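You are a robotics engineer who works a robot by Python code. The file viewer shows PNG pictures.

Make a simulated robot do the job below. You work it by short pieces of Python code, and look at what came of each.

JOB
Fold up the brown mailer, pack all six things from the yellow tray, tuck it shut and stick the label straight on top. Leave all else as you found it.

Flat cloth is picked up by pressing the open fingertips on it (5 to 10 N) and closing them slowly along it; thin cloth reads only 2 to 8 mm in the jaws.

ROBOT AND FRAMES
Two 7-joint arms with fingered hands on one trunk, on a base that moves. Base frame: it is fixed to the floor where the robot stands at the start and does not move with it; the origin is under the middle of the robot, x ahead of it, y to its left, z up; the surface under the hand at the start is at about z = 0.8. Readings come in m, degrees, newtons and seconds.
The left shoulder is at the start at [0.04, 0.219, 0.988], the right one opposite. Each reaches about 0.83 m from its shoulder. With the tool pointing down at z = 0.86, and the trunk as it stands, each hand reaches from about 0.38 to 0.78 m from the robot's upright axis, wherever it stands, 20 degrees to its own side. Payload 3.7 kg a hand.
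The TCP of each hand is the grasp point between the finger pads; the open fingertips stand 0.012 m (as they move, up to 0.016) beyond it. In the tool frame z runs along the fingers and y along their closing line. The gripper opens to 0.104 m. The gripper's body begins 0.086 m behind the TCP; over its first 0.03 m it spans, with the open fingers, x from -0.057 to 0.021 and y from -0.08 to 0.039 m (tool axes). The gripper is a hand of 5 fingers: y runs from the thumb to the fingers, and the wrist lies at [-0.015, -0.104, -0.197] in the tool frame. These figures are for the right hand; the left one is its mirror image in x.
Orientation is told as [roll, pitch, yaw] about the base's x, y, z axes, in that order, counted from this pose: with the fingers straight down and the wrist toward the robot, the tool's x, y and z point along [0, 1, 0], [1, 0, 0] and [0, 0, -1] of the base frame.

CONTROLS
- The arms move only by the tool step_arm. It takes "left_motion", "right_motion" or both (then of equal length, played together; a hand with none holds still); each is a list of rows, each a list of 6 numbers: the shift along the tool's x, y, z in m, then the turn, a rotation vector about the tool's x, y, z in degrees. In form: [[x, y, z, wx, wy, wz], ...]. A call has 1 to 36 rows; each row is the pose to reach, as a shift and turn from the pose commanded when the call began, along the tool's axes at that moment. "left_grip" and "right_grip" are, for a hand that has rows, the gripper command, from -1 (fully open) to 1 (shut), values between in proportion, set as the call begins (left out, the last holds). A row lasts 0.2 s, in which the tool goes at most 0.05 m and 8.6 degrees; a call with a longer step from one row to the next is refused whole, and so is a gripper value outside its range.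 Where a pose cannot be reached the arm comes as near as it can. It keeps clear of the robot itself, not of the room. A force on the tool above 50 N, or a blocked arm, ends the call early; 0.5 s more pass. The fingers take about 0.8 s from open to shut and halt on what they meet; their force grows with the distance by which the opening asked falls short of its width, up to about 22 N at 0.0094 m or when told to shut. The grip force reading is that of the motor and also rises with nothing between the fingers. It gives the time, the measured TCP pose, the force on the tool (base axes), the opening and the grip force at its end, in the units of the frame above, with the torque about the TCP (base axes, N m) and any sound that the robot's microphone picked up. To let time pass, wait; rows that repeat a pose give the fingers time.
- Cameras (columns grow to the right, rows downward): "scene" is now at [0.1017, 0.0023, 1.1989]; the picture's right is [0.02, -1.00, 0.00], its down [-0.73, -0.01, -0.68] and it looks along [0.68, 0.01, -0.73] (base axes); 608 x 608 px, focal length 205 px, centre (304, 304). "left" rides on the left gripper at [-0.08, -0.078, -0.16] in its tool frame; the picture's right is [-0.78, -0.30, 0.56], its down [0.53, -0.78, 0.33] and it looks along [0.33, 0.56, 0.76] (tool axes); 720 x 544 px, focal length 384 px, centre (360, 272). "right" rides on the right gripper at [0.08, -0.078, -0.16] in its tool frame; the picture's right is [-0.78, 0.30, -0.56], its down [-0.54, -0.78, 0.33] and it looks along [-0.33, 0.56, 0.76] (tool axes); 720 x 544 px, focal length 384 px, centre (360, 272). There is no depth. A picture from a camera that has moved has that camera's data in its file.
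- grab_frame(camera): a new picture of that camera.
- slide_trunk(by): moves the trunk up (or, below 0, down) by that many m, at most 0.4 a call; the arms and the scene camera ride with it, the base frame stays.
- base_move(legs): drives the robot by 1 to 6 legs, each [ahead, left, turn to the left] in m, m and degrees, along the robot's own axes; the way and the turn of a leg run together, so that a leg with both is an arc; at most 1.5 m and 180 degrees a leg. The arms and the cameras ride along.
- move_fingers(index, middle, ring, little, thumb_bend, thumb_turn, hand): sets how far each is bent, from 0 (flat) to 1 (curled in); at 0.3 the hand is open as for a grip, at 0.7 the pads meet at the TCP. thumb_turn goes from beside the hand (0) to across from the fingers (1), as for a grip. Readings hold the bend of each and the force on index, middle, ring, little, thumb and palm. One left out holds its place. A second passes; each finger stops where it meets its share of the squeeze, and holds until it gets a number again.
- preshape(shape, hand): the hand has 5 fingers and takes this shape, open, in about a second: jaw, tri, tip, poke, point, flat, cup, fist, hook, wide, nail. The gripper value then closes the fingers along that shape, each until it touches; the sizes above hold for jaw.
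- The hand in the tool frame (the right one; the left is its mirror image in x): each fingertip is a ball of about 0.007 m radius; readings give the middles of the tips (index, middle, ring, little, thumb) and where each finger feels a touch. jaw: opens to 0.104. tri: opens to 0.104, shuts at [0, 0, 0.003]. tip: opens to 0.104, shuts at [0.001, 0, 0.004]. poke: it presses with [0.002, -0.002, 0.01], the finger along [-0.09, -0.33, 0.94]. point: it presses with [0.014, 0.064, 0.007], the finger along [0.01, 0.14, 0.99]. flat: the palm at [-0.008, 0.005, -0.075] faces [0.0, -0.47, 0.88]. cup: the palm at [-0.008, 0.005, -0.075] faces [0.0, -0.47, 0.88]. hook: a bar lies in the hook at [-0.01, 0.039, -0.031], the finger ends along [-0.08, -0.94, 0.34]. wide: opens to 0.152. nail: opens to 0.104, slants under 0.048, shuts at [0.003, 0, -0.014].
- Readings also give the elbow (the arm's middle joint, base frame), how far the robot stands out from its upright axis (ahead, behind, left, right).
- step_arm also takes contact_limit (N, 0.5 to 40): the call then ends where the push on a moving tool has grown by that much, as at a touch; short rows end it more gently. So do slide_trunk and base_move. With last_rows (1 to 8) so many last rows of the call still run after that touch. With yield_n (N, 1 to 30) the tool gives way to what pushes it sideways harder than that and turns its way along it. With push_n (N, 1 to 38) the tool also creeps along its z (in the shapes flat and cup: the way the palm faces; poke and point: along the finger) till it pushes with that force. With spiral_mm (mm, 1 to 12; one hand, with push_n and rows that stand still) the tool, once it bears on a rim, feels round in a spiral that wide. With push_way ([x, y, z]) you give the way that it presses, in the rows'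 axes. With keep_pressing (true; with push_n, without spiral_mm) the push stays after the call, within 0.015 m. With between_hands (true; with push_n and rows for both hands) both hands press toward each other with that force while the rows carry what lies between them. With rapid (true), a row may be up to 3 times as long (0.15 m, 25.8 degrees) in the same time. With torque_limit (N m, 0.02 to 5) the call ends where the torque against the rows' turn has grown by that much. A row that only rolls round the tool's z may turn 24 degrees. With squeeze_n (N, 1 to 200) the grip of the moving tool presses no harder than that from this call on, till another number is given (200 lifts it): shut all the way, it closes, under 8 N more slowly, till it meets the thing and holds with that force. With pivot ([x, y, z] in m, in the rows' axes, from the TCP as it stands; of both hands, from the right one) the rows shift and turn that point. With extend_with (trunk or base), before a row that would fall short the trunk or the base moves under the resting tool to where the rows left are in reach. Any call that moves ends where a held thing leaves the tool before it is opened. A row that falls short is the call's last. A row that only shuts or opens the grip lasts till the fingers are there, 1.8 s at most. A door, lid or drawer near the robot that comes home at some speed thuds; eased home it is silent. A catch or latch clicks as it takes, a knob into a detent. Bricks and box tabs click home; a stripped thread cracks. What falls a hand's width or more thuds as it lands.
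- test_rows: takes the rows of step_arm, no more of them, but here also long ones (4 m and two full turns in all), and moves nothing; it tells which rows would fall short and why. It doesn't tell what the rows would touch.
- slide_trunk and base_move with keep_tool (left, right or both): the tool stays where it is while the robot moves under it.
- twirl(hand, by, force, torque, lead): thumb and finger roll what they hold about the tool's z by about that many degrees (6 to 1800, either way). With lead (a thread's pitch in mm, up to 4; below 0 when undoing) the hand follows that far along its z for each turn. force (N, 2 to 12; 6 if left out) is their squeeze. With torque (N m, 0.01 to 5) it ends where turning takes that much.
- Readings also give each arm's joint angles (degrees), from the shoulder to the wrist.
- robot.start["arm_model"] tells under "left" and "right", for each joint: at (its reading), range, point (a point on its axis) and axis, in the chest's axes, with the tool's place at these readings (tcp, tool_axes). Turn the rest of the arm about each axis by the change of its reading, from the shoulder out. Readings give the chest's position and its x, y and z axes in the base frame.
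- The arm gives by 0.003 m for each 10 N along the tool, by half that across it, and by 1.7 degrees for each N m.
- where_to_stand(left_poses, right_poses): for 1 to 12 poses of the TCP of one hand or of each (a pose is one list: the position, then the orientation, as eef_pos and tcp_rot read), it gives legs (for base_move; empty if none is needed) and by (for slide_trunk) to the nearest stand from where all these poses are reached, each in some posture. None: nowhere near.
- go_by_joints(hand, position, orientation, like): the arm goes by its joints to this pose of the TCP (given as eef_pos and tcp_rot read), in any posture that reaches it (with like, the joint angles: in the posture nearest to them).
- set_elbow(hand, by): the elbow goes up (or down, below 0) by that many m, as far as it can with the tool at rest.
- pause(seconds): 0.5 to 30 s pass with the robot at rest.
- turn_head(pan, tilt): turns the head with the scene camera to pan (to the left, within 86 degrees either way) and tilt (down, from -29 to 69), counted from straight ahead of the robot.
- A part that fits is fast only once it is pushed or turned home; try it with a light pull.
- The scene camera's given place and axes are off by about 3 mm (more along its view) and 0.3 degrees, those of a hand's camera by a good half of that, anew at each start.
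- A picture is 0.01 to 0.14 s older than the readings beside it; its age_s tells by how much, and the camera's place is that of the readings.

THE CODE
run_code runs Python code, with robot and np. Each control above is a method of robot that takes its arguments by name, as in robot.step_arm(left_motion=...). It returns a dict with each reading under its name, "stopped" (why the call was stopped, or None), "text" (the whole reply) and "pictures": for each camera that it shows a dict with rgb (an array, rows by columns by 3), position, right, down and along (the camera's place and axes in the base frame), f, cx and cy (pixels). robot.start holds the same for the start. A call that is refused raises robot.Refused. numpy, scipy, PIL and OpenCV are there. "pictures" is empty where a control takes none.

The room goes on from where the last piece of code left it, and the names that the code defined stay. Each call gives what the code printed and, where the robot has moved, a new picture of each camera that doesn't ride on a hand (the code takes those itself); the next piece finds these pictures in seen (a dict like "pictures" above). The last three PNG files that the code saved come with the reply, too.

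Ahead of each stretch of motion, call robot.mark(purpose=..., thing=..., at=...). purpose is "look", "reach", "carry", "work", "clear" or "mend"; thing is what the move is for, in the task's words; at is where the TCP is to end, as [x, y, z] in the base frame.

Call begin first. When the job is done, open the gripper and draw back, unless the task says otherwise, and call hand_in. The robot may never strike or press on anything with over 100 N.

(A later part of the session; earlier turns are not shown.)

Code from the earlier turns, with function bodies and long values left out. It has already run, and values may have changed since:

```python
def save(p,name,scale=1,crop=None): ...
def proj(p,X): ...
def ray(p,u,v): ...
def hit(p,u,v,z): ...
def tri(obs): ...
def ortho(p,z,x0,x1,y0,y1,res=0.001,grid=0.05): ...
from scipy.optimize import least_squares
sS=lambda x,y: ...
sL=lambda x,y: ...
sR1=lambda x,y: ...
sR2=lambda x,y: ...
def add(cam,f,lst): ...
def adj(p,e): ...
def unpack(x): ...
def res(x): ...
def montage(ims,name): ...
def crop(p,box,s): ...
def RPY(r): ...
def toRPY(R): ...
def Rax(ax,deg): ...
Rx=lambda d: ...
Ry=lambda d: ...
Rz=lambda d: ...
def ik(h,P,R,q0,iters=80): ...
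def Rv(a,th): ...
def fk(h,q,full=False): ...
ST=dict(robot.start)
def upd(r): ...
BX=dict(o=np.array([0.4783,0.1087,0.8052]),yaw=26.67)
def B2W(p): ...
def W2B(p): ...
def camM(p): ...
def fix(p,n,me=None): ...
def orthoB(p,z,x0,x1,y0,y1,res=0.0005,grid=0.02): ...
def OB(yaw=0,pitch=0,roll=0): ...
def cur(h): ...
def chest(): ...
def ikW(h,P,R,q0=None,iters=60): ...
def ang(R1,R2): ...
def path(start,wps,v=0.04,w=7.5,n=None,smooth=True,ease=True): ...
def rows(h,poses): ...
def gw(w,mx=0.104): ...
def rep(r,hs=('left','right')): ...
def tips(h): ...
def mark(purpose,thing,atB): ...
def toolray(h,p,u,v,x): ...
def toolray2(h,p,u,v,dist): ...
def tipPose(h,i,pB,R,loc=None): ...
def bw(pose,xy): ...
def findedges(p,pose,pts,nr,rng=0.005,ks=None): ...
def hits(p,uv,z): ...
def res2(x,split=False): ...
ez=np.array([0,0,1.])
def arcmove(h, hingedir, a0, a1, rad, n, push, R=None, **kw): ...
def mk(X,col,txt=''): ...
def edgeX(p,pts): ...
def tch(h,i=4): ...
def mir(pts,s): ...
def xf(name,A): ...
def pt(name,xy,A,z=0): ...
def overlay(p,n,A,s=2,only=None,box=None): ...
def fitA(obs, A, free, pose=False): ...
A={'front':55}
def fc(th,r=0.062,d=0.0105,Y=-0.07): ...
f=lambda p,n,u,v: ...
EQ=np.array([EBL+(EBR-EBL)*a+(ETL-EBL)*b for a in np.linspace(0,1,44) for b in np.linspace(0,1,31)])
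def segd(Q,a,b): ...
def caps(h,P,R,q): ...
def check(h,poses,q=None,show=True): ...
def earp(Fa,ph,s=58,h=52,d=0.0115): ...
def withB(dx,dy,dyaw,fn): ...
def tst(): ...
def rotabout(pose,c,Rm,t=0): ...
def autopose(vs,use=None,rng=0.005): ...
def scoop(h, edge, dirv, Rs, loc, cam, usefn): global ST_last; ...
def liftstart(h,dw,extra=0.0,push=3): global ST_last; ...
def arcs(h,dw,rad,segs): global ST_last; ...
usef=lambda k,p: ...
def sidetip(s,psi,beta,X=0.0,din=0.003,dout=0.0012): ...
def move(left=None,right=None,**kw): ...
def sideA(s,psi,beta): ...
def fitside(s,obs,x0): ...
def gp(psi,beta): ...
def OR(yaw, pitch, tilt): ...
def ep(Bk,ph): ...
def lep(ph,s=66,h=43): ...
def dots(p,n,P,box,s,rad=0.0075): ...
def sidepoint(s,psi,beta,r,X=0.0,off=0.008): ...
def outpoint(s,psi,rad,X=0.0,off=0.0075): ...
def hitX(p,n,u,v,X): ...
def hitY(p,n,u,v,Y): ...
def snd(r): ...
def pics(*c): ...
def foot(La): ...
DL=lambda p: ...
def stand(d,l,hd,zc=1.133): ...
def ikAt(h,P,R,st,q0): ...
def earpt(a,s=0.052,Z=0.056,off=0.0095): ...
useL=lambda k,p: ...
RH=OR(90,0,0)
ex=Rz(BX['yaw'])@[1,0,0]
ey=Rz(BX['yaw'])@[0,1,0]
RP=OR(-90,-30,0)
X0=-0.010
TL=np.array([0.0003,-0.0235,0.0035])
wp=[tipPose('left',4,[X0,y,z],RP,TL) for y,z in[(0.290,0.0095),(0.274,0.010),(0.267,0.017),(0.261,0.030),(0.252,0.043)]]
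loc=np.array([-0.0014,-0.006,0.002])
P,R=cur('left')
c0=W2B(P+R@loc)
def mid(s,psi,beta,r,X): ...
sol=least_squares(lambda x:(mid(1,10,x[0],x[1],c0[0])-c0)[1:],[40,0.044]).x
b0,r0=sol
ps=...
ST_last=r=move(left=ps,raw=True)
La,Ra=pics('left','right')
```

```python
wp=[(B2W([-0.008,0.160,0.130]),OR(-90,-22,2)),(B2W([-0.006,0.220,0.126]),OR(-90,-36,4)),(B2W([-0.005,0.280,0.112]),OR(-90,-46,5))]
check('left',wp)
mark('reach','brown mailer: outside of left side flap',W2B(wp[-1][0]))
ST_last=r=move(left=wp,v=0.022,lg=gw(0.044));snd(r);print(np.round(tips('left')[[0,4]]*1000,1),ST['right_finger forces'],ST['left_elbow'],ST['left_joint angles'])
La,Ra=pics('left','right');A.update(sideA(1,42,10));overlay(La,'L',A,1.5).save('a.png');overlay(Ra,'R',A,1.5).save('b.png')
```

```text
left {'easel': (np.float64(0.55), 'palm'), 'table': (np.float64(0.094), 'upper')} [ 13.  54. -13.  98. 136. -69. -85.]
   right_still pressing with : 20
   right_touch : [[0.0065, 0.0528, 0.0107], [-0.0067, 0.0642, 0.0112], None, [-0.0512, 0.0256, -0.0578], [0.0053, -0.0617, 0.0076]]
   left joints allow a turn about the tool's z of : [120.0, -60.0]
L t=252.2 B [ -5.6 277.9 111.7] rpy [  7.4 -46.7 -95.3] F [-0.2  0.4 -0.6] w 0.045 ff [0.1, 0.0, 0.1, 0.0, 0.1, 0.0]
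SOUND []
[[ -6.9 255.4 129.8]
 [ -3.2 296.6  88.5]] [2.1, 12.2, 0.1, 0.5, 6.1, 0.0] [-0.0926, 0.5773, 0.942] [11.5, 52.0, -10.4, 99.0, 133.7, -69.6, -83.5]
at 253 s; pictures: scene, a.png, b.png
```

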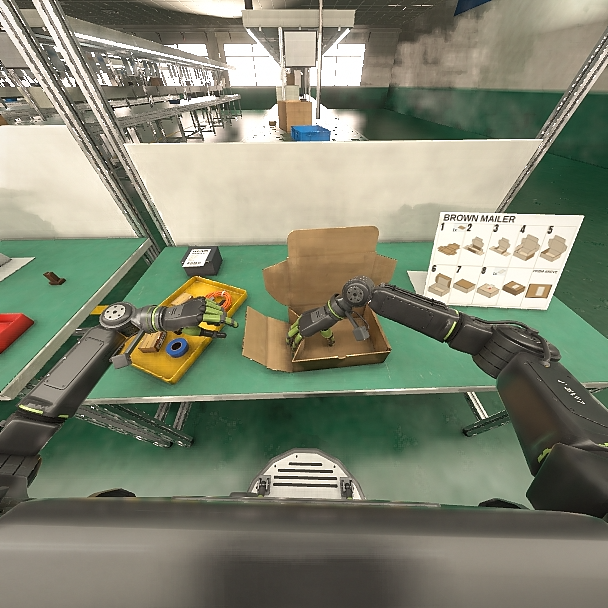

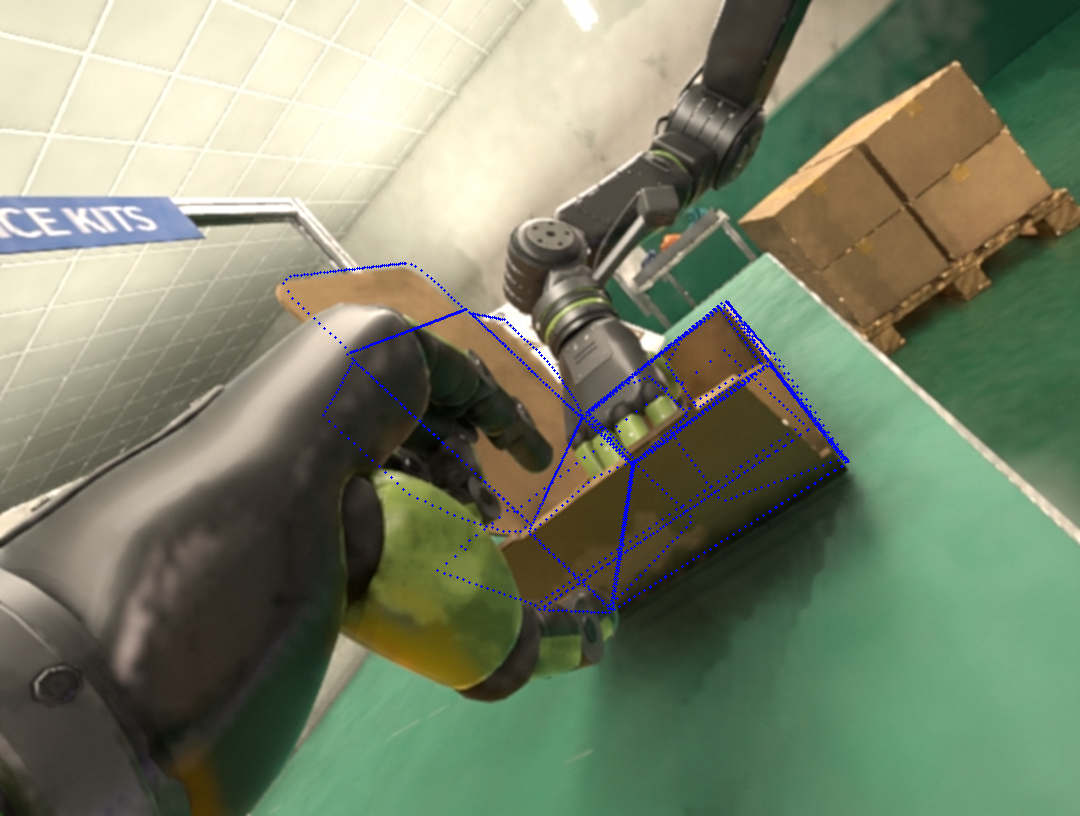

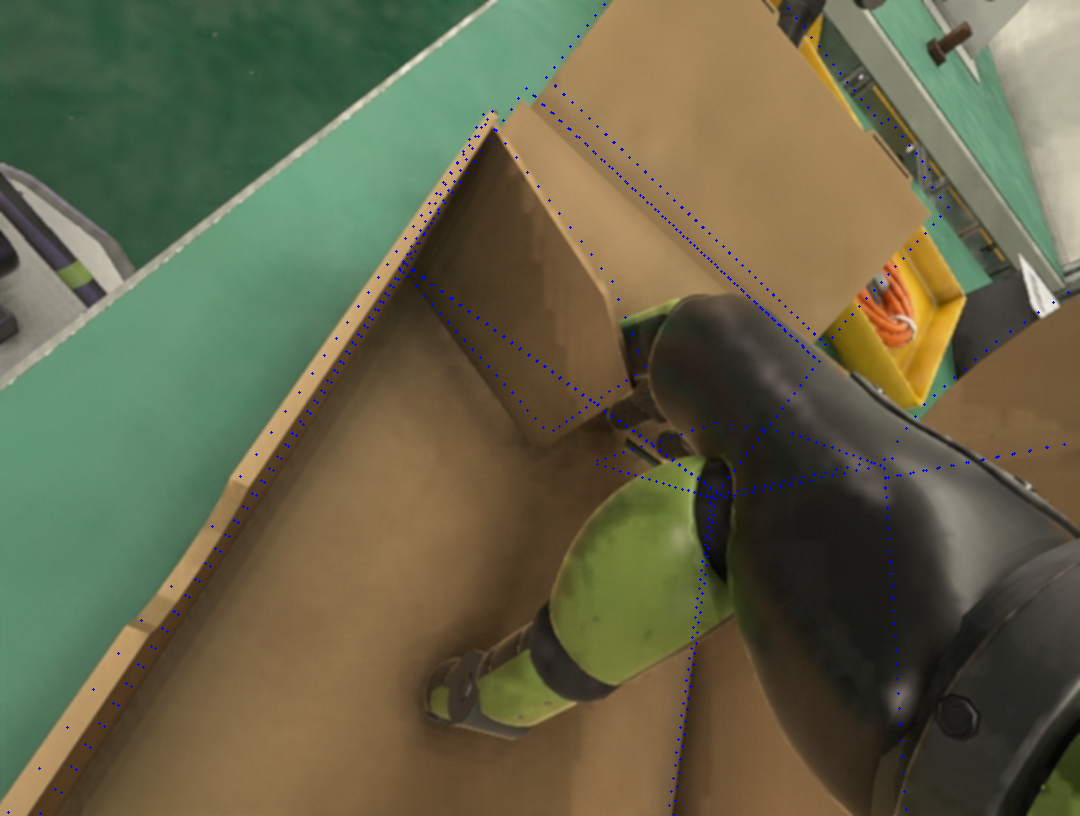

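```python
fitside(1,[(La,'L','in',(-78.5,283.5),752/1.5,380/1.5),(La,'L','in',(78.5,283.5),500/1.5,545/1.5),(Ra,'R','out',(-85.5,204),523/1.5,102/1.5),(Ra,'R','in',(78.5,283.5),930/1.5,215/1.5)],[42,10])
psi0=A['outL'];be0=A['rollL']*2
print(np.round(pt('inL',(0,283.5),A,-0.0024)*1000,1),np.round(pt('outL',(0,204),A,-0.0024)*1000,1))
IL=np.array(ST['left_fingertips'][0]);TL=np.array(ST['left_fingertips'][4]);print(IL,TL)
for psi,b,r_,th in[(psi0,be0,0.036,-46),(48,25,0.034,-48),(58,42,0.032,-50),(70,52,0.030,-52)]:
    tp=tipPose('left',0,sidepoint(1,psi,b,r_,-0.005),OR(-90,th,5),IL);q=check('left',[tp])
    print(psi,'idx',np.round(sidepoint(1,psi,b,r_,-0.005)*1000),'thumb',np.round(W2B(tp[0]+tp[1]@TL)*1000),'O face',np.round(outpoint(1,psi,0.06)*1000),'wrist',np.round(W2B(tp[0]+tp[1]@[0.015,-0.104,-0.197])*1000))
```

```text
psi,beta [22.2 53.9] [-10.2 -11.3 -26.1  17.  -11.7   8.6  -1.7  15.4]
[  0.  221.8 102.6] [  0.  198.9  26.2]
[0.0002 0.0287 0.0041] [ 0.0003 -0.0298  0.0023]
left {'easel': (np.float64(0.644), 'palm'), 'table': (np.float64(0.055), 'upper')} [ 12.  45. -17.  94. 128. -68. -89.]
22.2 idx [ -5. 220.  66.] thumb [ -1. 262.  26.] O face [  0. 187.  13.] wrist [  6. 457. 112.]
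left {'easel': (np.float64(0.631), 'palm'), 'table': (np.float64(0.054), 'upper')} [ 14.  44. -18.  97. 128. -65. -86.]
48 idx [ -5. 201.  91.] thumb [ -1. 242.  49.] O face [  0. 175.  38.] wrist [  7. 439. 129.]
left {'easel': (np.float64(0.607), 'palm'), 'table': (np.float64(0.047), 'upper')} [ 16.  42. -20.  99. 127. -62. -84.]
58 idx [ -5. 173. 103.] thumb [ -1. 212.  60.] O face [  0. 168.  45.] wrist [  7. 412. 132.]
left {'easel': (np.float64(0.582), 'palm'), 'table': (np.float64(0.038), 'upper')} [ 17.  38. -22.  99. 125. -60. -84.]
70 idx [ -5. 145. 107.] thumb [ -1. 182.  63.] O face [  0. 157.  52.] wrist [  8. 385. 128.]
at 253 s; pictures: none, as the robot has not moved
```

```python
fitside(1,[(La,'L','in',(-78.5,283.5),752/1.5,380/1.5),(Ra,'R','out',(-85.5,204),523/1.5,102/1.5),(Ra,'R','in',(78.5,283.5),930/1.5,215/1.5)],[42,10])
psi0=A['outL'];be0=A['rollL']*2
print(np.round(pt('inL',(0,283.5),A,-0.0024)*1000,1),np.round(pt('outL',(0,204),A,-0.0024)*1000,1))
overlay(La,'L',A,3,box=(300,200,620,460),only=['outL','rollL','inL','base']).save('a.png')
print(np.round(sidepoint(1,psi0,be0,0.036,-0.005)*1000))
print(ST['chest position'],ST['left_elbow'], DL(np.array(ST['left_elbow'])))
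```

```text
psi,beta [33.  19.5] [-4.9 -1.9 -3.7 -1.8 -5.9 -2.8]
[  0.  242.1 101.4] [  0.  192.5  38.9]
[ -5. 226.  68.]
[-0.0799, 0.1025, 1.1336] [-0.0926, 0.5773, 0.942] [-0.169  0.634]
at 253 s; pictures: a.png
```

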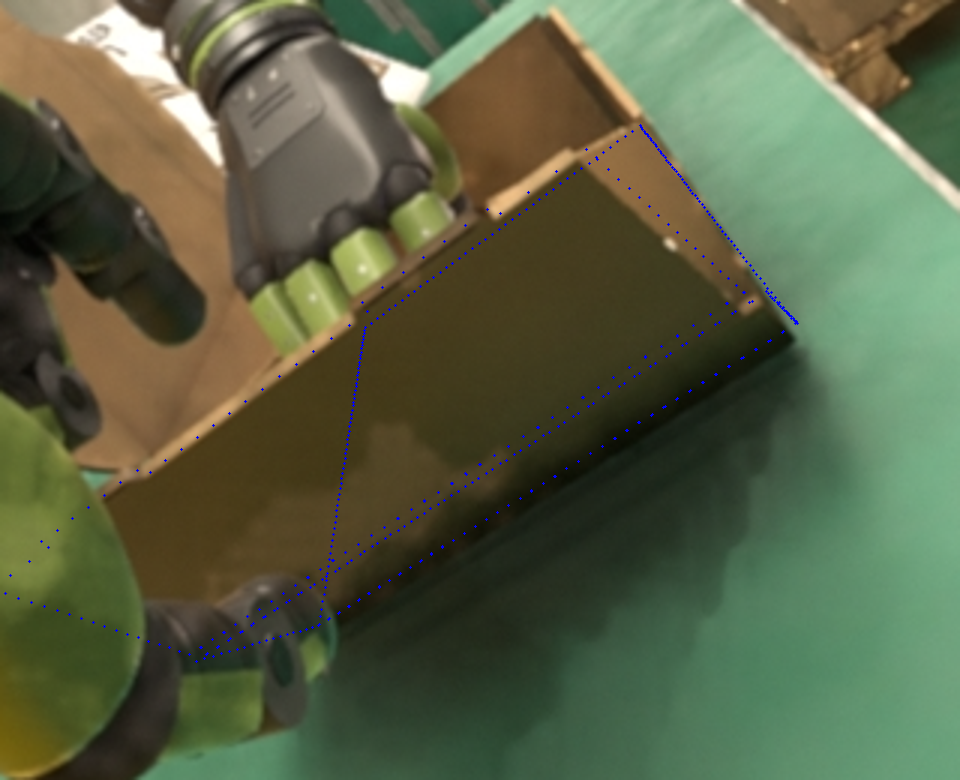

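```python
wp=[tipPose('left',0,[-0.005,y,z],OR(-90,th,5),IL) for y,z,th in[(0.263,0.103,-46),(0.250,0.074,-46),(0.225,0.068,-47),(0.203,0.085,-49),(0.176,0.099,-51),(0.150,0.104,-53)]]
mark('work','brown mailer: raise left outer wall',W2B(wp[-1][0]))
ST_last=r=move(left=wp,v=0.014);snd(r);print(np.round(tips('left')[[0,4]]*1000,1),tch('left',0),ST['right_finger forces'],ST['left_elbow'])
La,Ra=pics('left','right');A.update(sideA(1,68,52));overlay(La,'L',A,1.5).save('a.png');overlay(Ra,'R',A,1.5).save('b.png')
```

```text
left_touch : [[-0.0034, 0.0287, 0.012], None, None, None, None]
   right_still pressing with : 20
   right_touch : [[0.0147, 0.0304, -0.0536], [-0.0109, 0.0707, -0.0086], None, [-0.0511, 0.0294, -0.0566], [0.0062, -0.0629, 0.0081]]
   left joints allow a turn about the tool's z of : [130.0, -50.0]
L t=256.0 B [ -1.4 170.7  82.5] rpy [  8.  -52.5 -96.4] F [-0.1  3.8  0.5] w 0.043 ff [3.5, 0.0, 0.0, 0.0, 0.0, 0.0]
SOUND []
[[ -3.  151.3 101.4]
 [  1.  186.9  57.5]] [-3.4  1.9  8. ] [0.9, 20.3, 0.0, 0.3, 4.4, 0.1] [-0.0496, 0.5261, 0.8909]
at 256 s; pictures: scene, a.png, b.png
```

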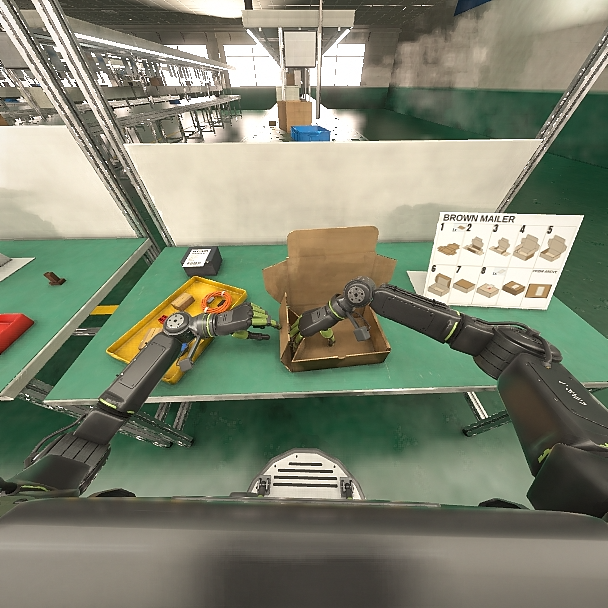

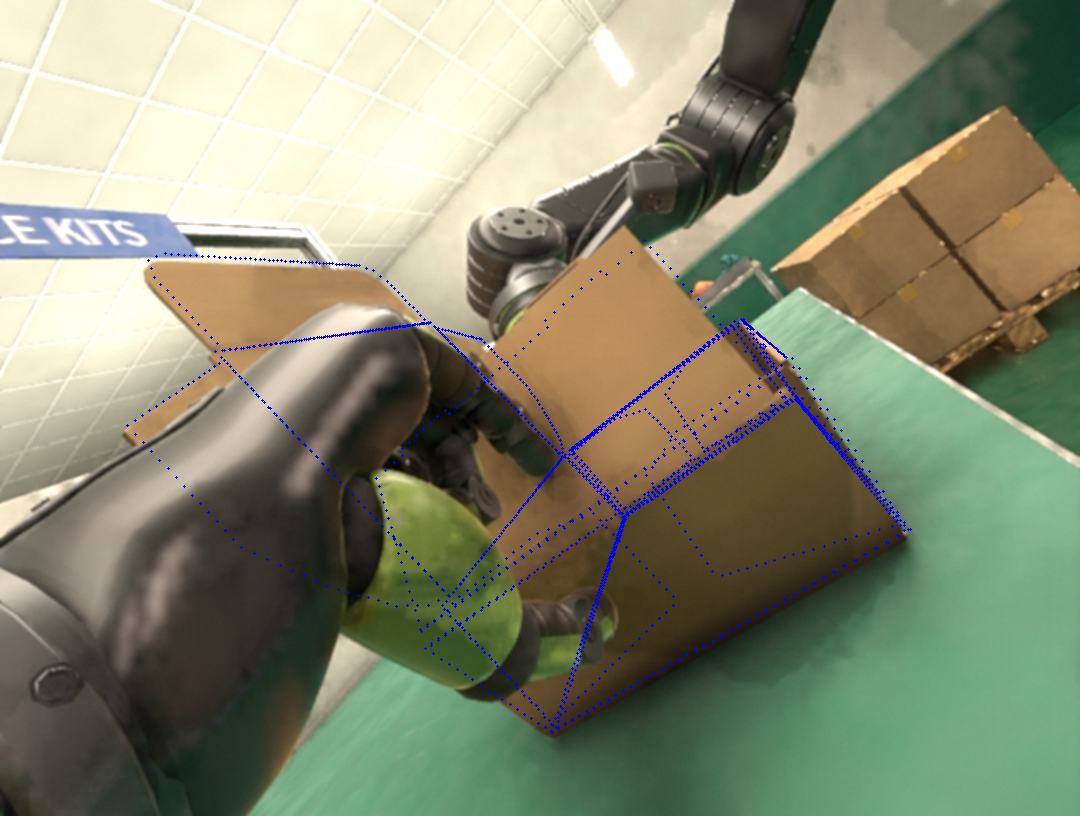

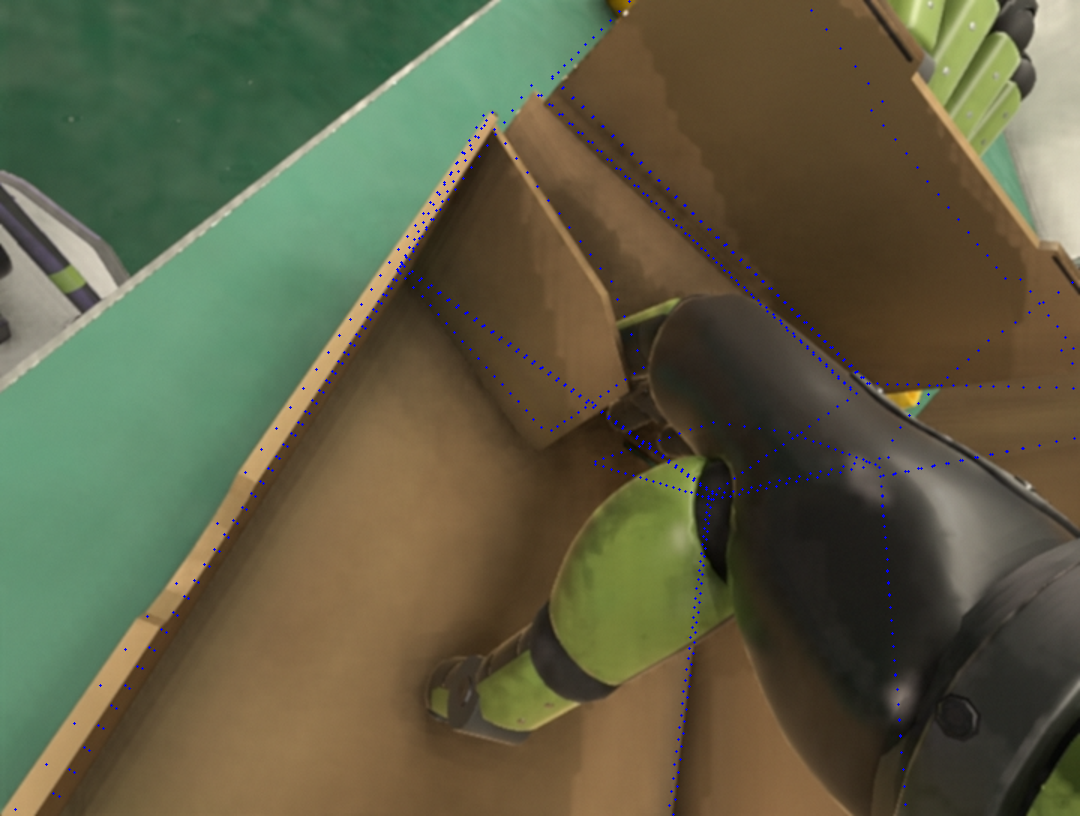

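```python
PL,RL=cur('left');PR,RR=cur('right')
mark('work','brown mailer: hold base down',[-0.015,-0.029,0.009])
ST_last=r=move(right=[(B2W([-0.014,0.048,0.060]),RH),(B2W([-0.015,0.018,0.068]),RH),(B2W([-0.015,-0.022,0.055]),RH),(B2W([-0.015,-0.029,0.030]),RH)],left=[(PL+ey*0.002,RL)],v=0.024);snd(r)
print(np.round(tips('right')*1000,1),np.round(tips('left')[[0,4]]*1000,1))
P,R=cur('right');dz=tips('right')[:,2].min()-0.007
ST_last=r=move(right=[(P-ez*dz*f,R) for f in(0.6,1,1,1)],raw=True,push_n=15,keep_pressing=True);snd(r)
La,Ra=pics('left','right');A.update(sideA(1,70,42));A['feL']=85;A['beL']=85;overlay(La,'L',A,1.5).save('a.png');overlay(Ra,'R',A,1.5).save('b.png')
```

```text
right_touch : [[0.0158, 0.0425, -0.0364], None, None, [-0.0508, 0.0418, -0.0416], None]
   left joints allow a turn about the tool's z of : [130.0, -50.0]
   right joints allow a turn about the tool's z of : [190.0, -140.0]
L t=259.4 B [ -2.1 173.3  82.9] rpy [  7.8 -52.4 -96.3] F [ 0.3 -0.4 -0.6] w 0.0437 ff [0.3, 0.1, 0.0, 0.0, 0.1, 0.1]
R t=259.4 B [-16.1 -30.3  21.6] rpy [ 0.4  1.9 90.4] F [ 0.3  0.8 -0.7] w 0.0987 ff [0.8, 0.0, 0.0, 0.4, 0.1, 0.0]
SOUND []
[[-22.8  28.6  16.8]
 [ -5.4  29.1  16.1]
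 [ 10.5  28.3  20.1]
 [ 26.4  26.9  38.2]
 [-16.1 -89.2  21.7]] [[ -4.5 152.5 103.1]
 [  0.3 189.6  57.9]]
   left_mean force : [-0.11, 0.14, -0.19]
   left_touch : [[0.0002, 0.0351, 0.0081], None, None, None, None]
   right_mean force : [0.03, -4.09, 16.18]
   right_still pressing with : 15
   right_touch : [[0.0173, 0.042, -0.0386], [-0.0088, 0.0613, 0.0108], None, [-0.0523, 0.0402, -0.0497], None]
   right joints allow a turn about the tool's z of : [130.0, -140.0]
R t=260.8 B [-14.7 -29.4  11.1] rpy [-0.2 -0.1 90.4] F [-1.9 -4.3 16.2] w 0.0982 ff [0.5, 16.3, 0.1, 0.9, 0.1, 0.0]
SOUND []
at 261 s; pictures: scene, a.png, b.png
```

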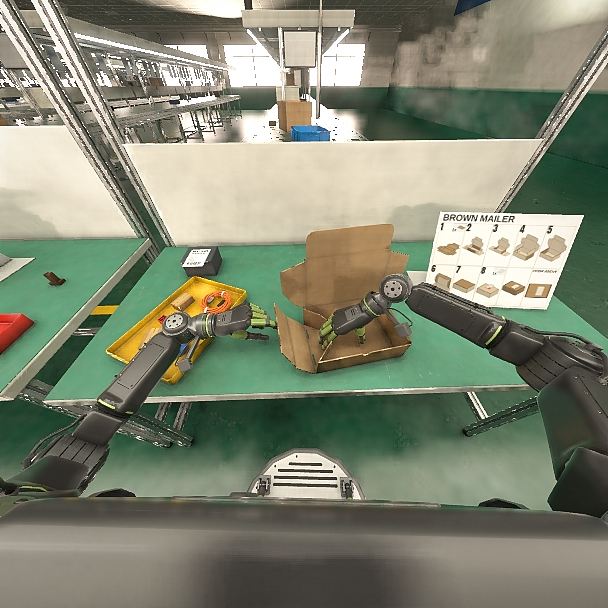

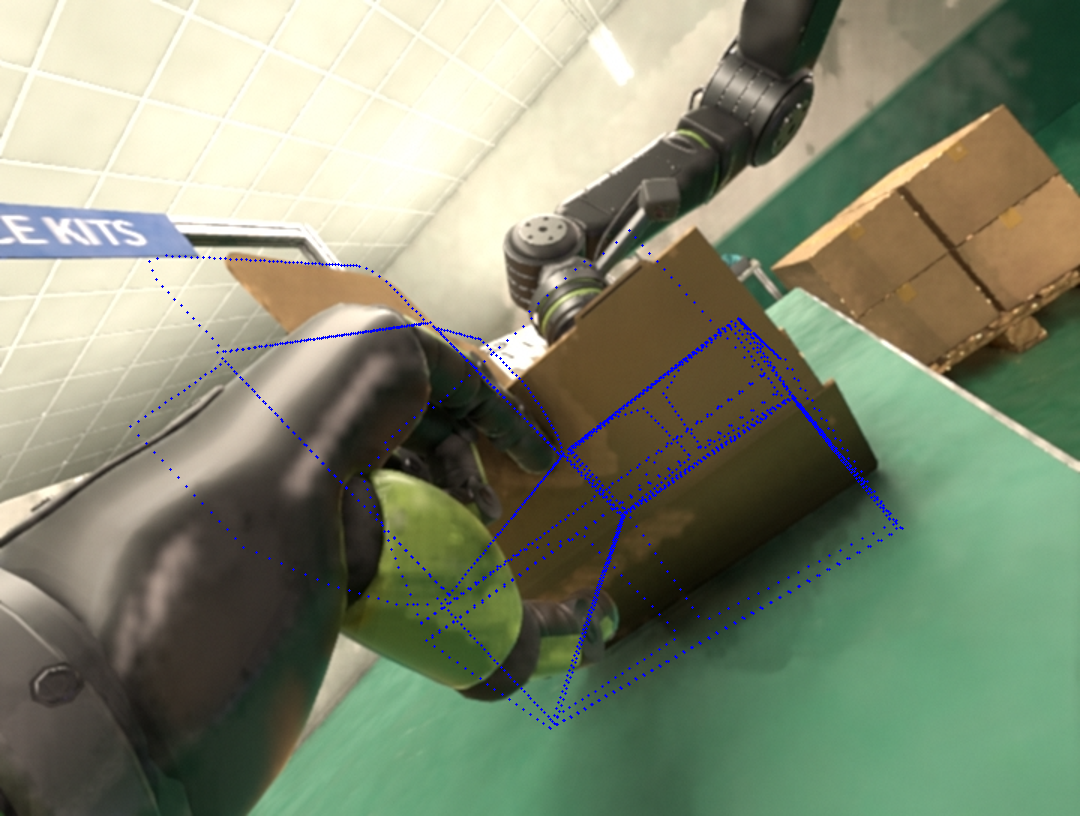

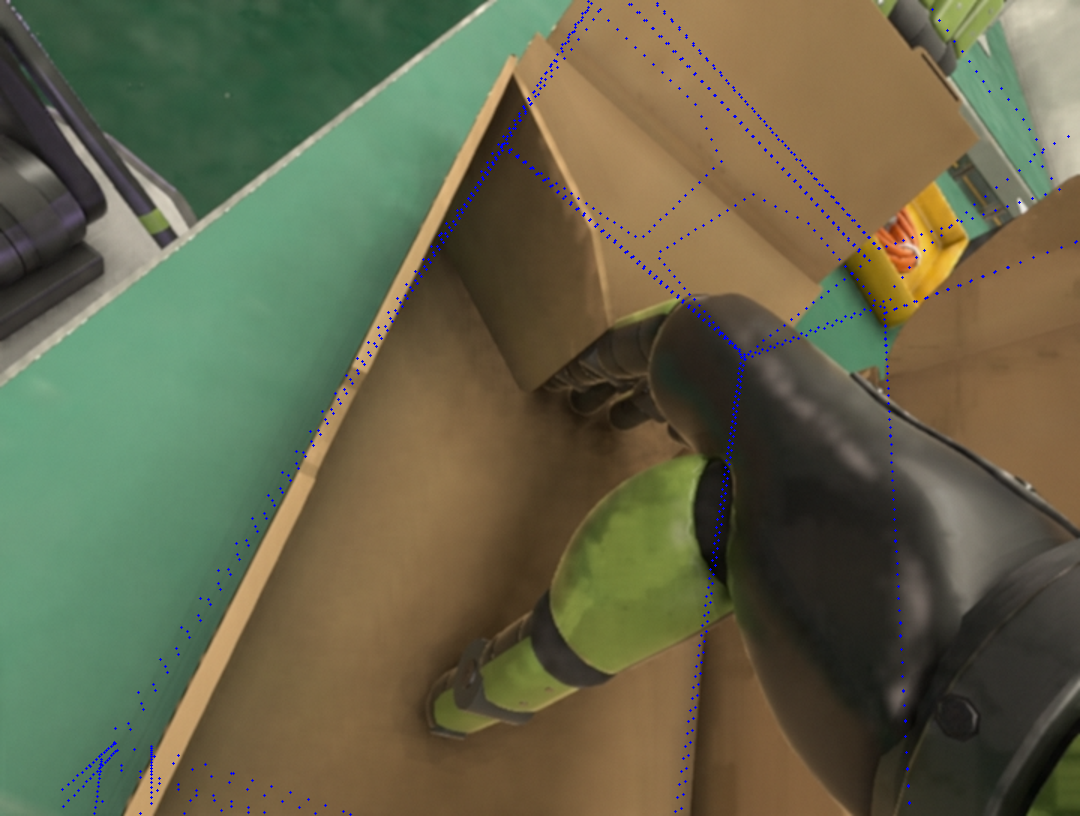

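```python
Sa,=pics('scene')
def refit(obs,free,x0=None):
    o0=BX['o'].copy();y0=BX['yaw']
    def mk(x):
        A2=dict(A)
        for k,v in zip(free,x):
            if k=='betaL':A2['rollL']=A2['inL']=v/2
            else:A2[k]=v
        return A2
    def f(x):
        A2=mk(x);BX['o']=o0+[x[-3]/1000,x[-2]/1000,0];BX['yaw']=y0+x[-1]
        return np.concatenate([proj(fix(p,n),B2W(pt(k,q,A2,-0.0012)))-[u,v] for p,n,k,q,u,v in obs])
    s=least_squares(f,np.r_[[A['rollL']*2 if k=='betaL' else A.get(k,0) for k in free],0,0,0]);r=f(s.x)
    A.update(mk(np.round(s.x,1)));print(dict(zip(free,np.round(s.x,1))),BX,'res',np.round(r,1))
    global ex,ey
    ex=Rz(BX['yaw'])@[1,0,0];ey=Rz(BX['yaw'])@[0,1,0]
obs=[(La,'L','base',(-85.5,128.5),877/1.5,467/1.5),(La,'L','outL',(-85.5,204),830/1.5,382/1.5),(La,'L','inL',(-78.5,283.5),694/1.5,229/1.5),
(Ra,'R','front',(-159.5,125),513/1.5,58/1.5),(Ra,'R','outL',(-85.5,204),536/1.5,35/1.5),(Ra,'R','outL',(85.5,204),822/1.5,288/1.5),(Ra,'R','inL',(78.5,283.5),976/1.5,143/1.5),(Ra,'R','feL',(-90,205),532/1.5,390/1.5),(Ra,'R','front',(-159.5,11),310/1.5,475/1.5)]
refit(obs,['outL','betaL','front','feL'])
overlay(La,'L',A,1.5).save('a.png');overlay(Ra,'R',A,1.5).save('b.png');overlay(Sa,'S',A,4,box=(220,200,480,400)).save('c.png')
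print(np.round(tips('right')*1000,1),np.round(tips('left')[[0,4]]*1000,1))
```

```text
{'outL': np.float64(47.4), 'betaL': np.float64(22.9), 'front': np.float64(84.7), 'feL': np.float64(121.4)} {'o': array([0.40207535, 0.07103123, 0.803     ]), 'yaw': np.float64(28.5275898504768)} res [ -6.5 -10.9  -2.1  -9.6   4.4  -4.2 -16.3  16.2 -13.5   9.7  -4.7   8.4
  -0.2   3.7   9.4  11.4  10.2 -18.6]
[[-14.1 102.6   8.3]
 [  1.6  99.1   6.9]
 [ 18.9  97.9  11.9]
 [ 33.2  93.7  28.8]
 [-22.5 -15.3   9.1]] [[ 18.  221.7 103.5]
 [ 27.5 257.9  58.3]]
at 261 s; pictures: a.png, b.png, c.png
```

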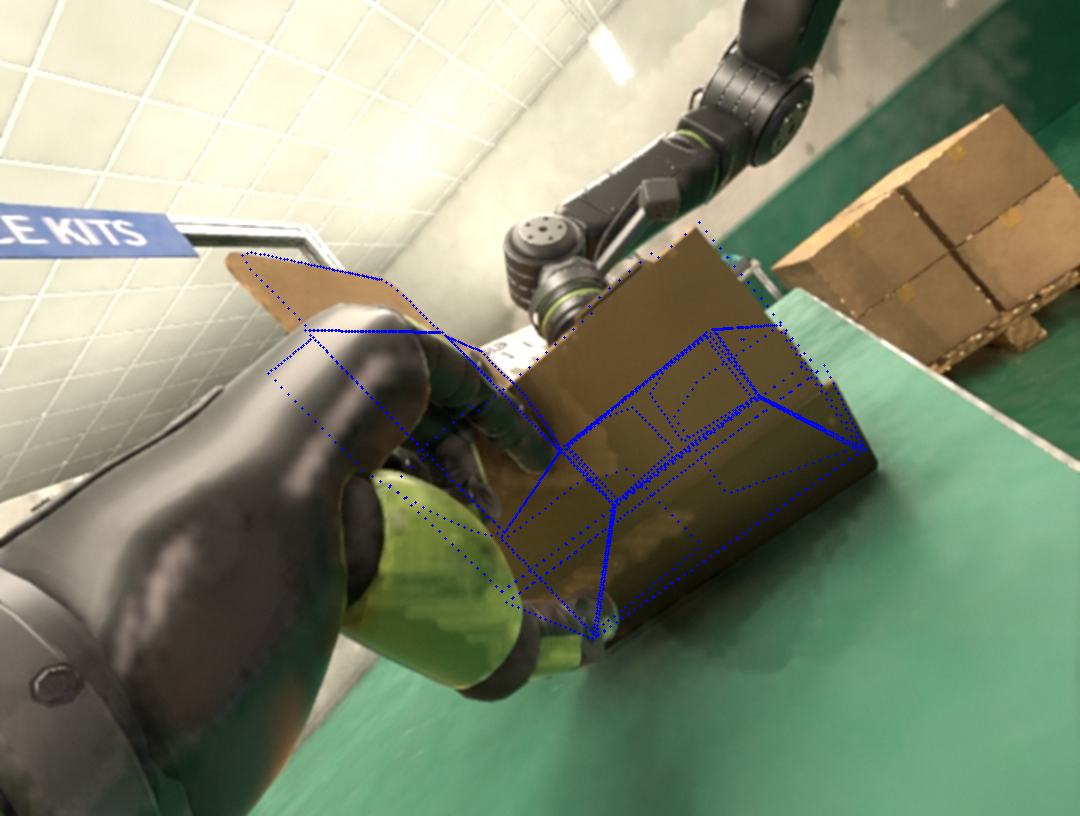

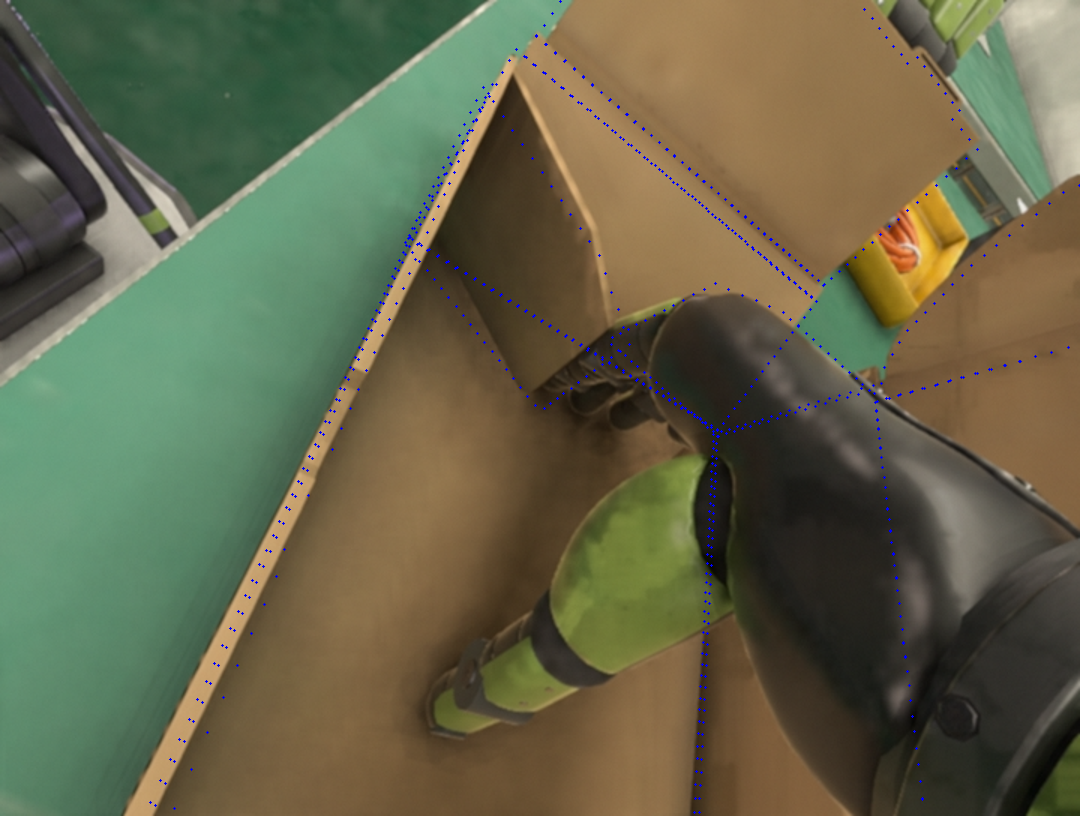

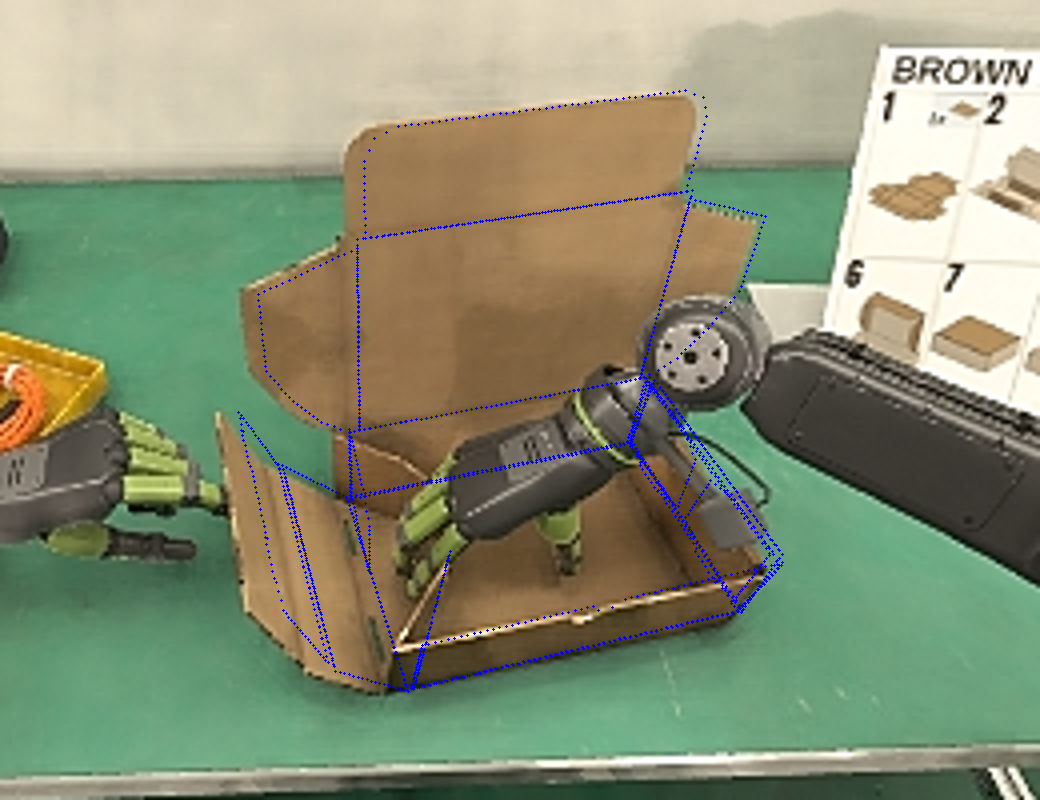

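```python
obs=obs[:-1]+[(Sa,'S','dustL',(294,183),220+241/4,200+288/4),(Sa,'S','dustR',(294,-183),220+756/4,200+222/4),(Sa,'S','front',(-159.5,125),220+396/4,200+650/4),(Sa,'S','front',(-159.5,-125),220+768/4,200+573/4),(Sa,'S','base',(-85,-128),220+740/4,200+612/4)]
refit(obs,['outL','betaL','front','feL','back'])
A['beL']=130
overlay(La,'L',A,1.5).save('a.png');overlay(Ra,'R',A,1.5).save('b.png');overlay(Sa,'S',A,4,box=(220,200,480,400)).save('c.png')
print(np.round(tips('right')*1000,1),np.round(tips('left')[[0,4]]*1000,1))
EQB=np.round(W2B(np.array(EQ))*1000) if np.array(EQ).ndim==2 else None
print(np.array(EQ).shape, np.round(W2B([[0.610,-0.147,0.8],[0.752,-0.117,1.067],[0.796,-0.109,0.8]])*1000))
```

```text
{'outL': np.float64(46.7), 'betaL': np.float64(23.2), 'front': np.float64(84.7), 'feL': np.float64(131.3), 'back': np.float64(84.2)} {'o': array([0.39432645, 0.08286894, 0.803     ]), 'yaw': np.float64(26.443451795744085)} res [-1.4 -2.8  0.5 -0.6 -1.4 -0.7  0.1 -0.3  1.   0.9 -1.8  0.8 -0.5 -1.1
  0.3  0.8 -0.2  0.1 -0.  -0.  -0.5 -0.3 -0.7  1.  -3.7  2.9]
[[-16.2  88.    8.3]
 [ -0.3  85.    6.9]
 [ 17.   84.5  11.9]
 [ 31.4  80.8  28.8]
 [-20.2 -30.1   9.1]] [[ 11.6 208.1 103.5]
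 [ 19.8 244.6  58.3]]
(1364, 3) [[  91. -302.   -3.]
 [ 231. -338.  264.]
 [ 274. -351.   -3.]]
at 261 s; pictures: a.png, b.png, c.png
```

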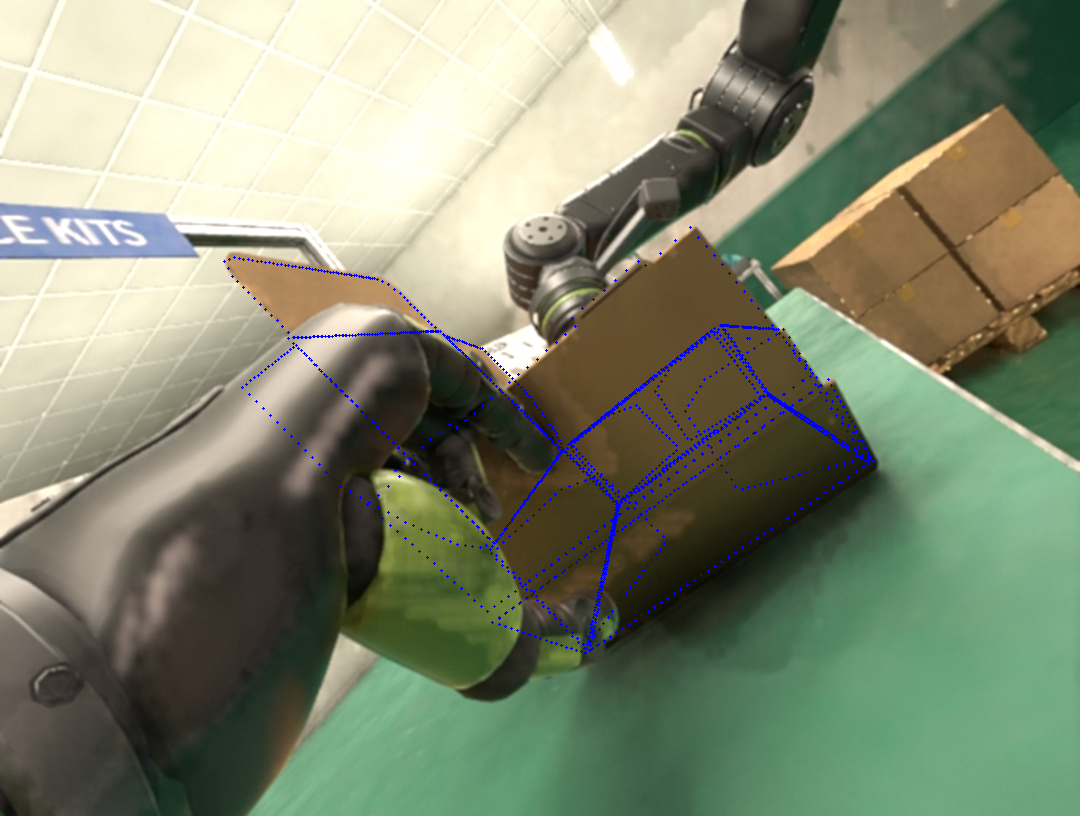

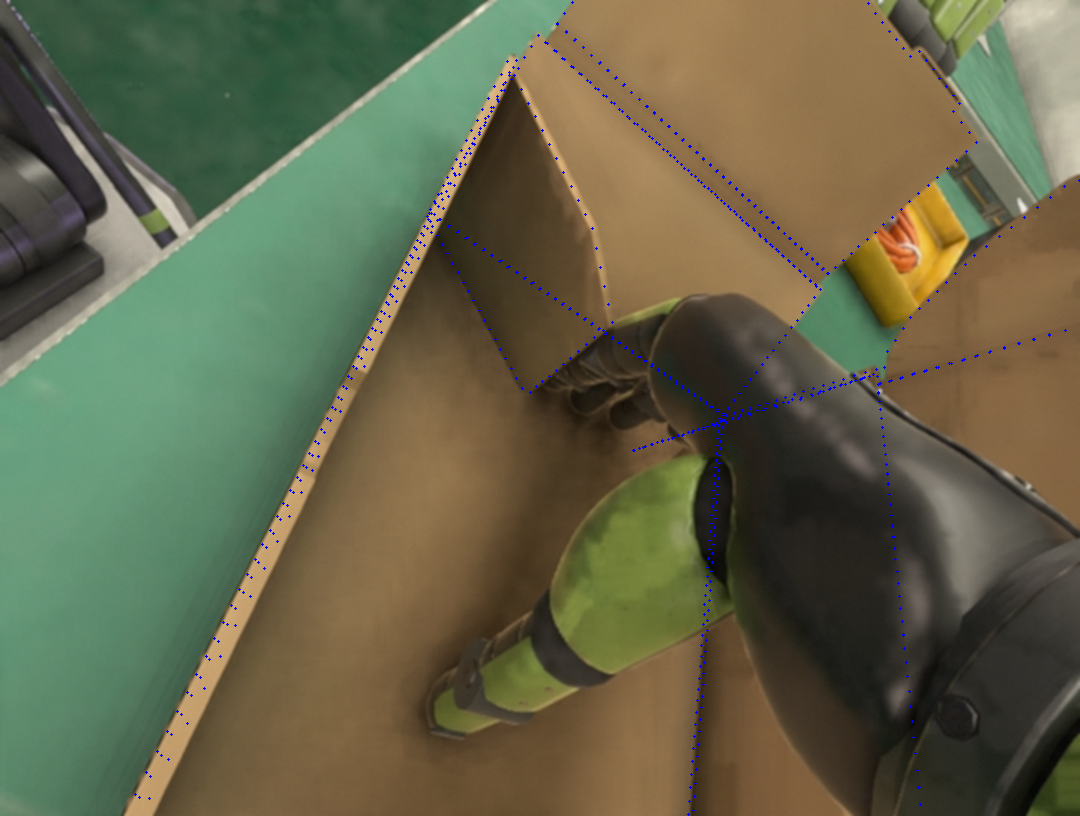

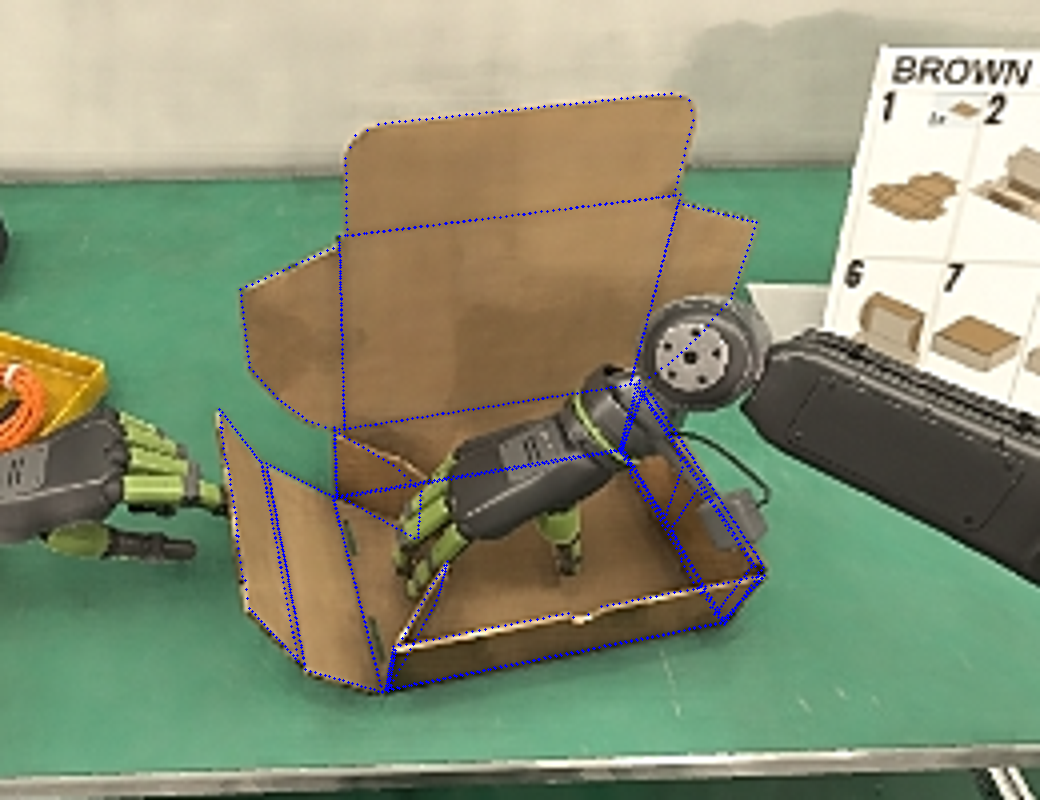

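```python
IL=np.array(ST['left_fingertips'][0])
wp=[tipPose('left',0,[x,y,z],OR(-90,th,5),IL) for x,y,z,th in[(0.006,0.213,0.094,-51),(0.000,0.204,0.086,-51),(-0.003,0.176,0.099,-52),(-0.004,0.150,0.105,-52),(-0.004,0.134,0.108,-52)]]
check('left',wp)
mark('mend','brown mailer: raise left outer wall',W2B(wp[-1][0]))
ST_last=r=move(left=wp,v=0.014);snd(r);print(np.round(tips('left')[[0,4]]*1000,1),tch('left',0),ST['right_finger forces'],ST['left_elbow'])
P,R=cur('right');c=B2W(tips('right')[4]);axr=R@np.array([-1,0,0])
test=rotabout((P,R),c,Rax(axr,35));print(np.round(W2B(test[0]+np.array(ST['right_fingertips'])@test[1].T)*1000))
check('right',[test])
La,Ra=pics('left','right');A.update(sideA(1,77,45));overlay(La,'L',A,1.5).save('a.png');overlay(Ra,'R',A,1.5).save('b.png')
```

```text
left {'easel': (np.float64(0.523), 'palm'), 'table': (np.float64(0.022), 'upper')} [ 17.  33. -29. 106. 114. -46. -76.]
   left_touch : [[-0.0029, 0.0325, 0.0124], None, None, None, None]
   right_still pressing with : 15
   right_touch : [[0.0161, 0.0426, -0.035], [-0.0103, 0.0626, 0.0103], None, [-0.0509, 0.0412, -0.0408], None]
   left joints allow a turn about the tool's z of : [160.0, -30.0]
L t=263.8 B [ -2.4 155.   88.3] rpy [  7.9 -51.8 -96.2] F [0.9 0.4 0.7] w 0.0456 ff [0.9, 0.0, 0.0, 0.1, 0.1, 0.1]
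SOUND []
[[ -4.2 133.4 109.3]
 [ -0.  171.5  63.5]] [-2.9  2.6  8.3] [0.4, 14.8, 0.0, 0.2, 0.0, 0.1] [-0.0384, 0.5084, 0.881]
[[-20.  64.  73.]
 [ -4.  66.  75.]
 [ 12.  61.  79.]
 [ 28.  48.  93.]
 [-23. -31.  10.]]
right {'easel': (np.float64(0.155), 'fore'), 'table': (np.float64(0.083), 'wrist')} [ 46.  46. -56.  83. 134. -69. -88.]
at 264 s; pictures: scene, a.png, b.png
```

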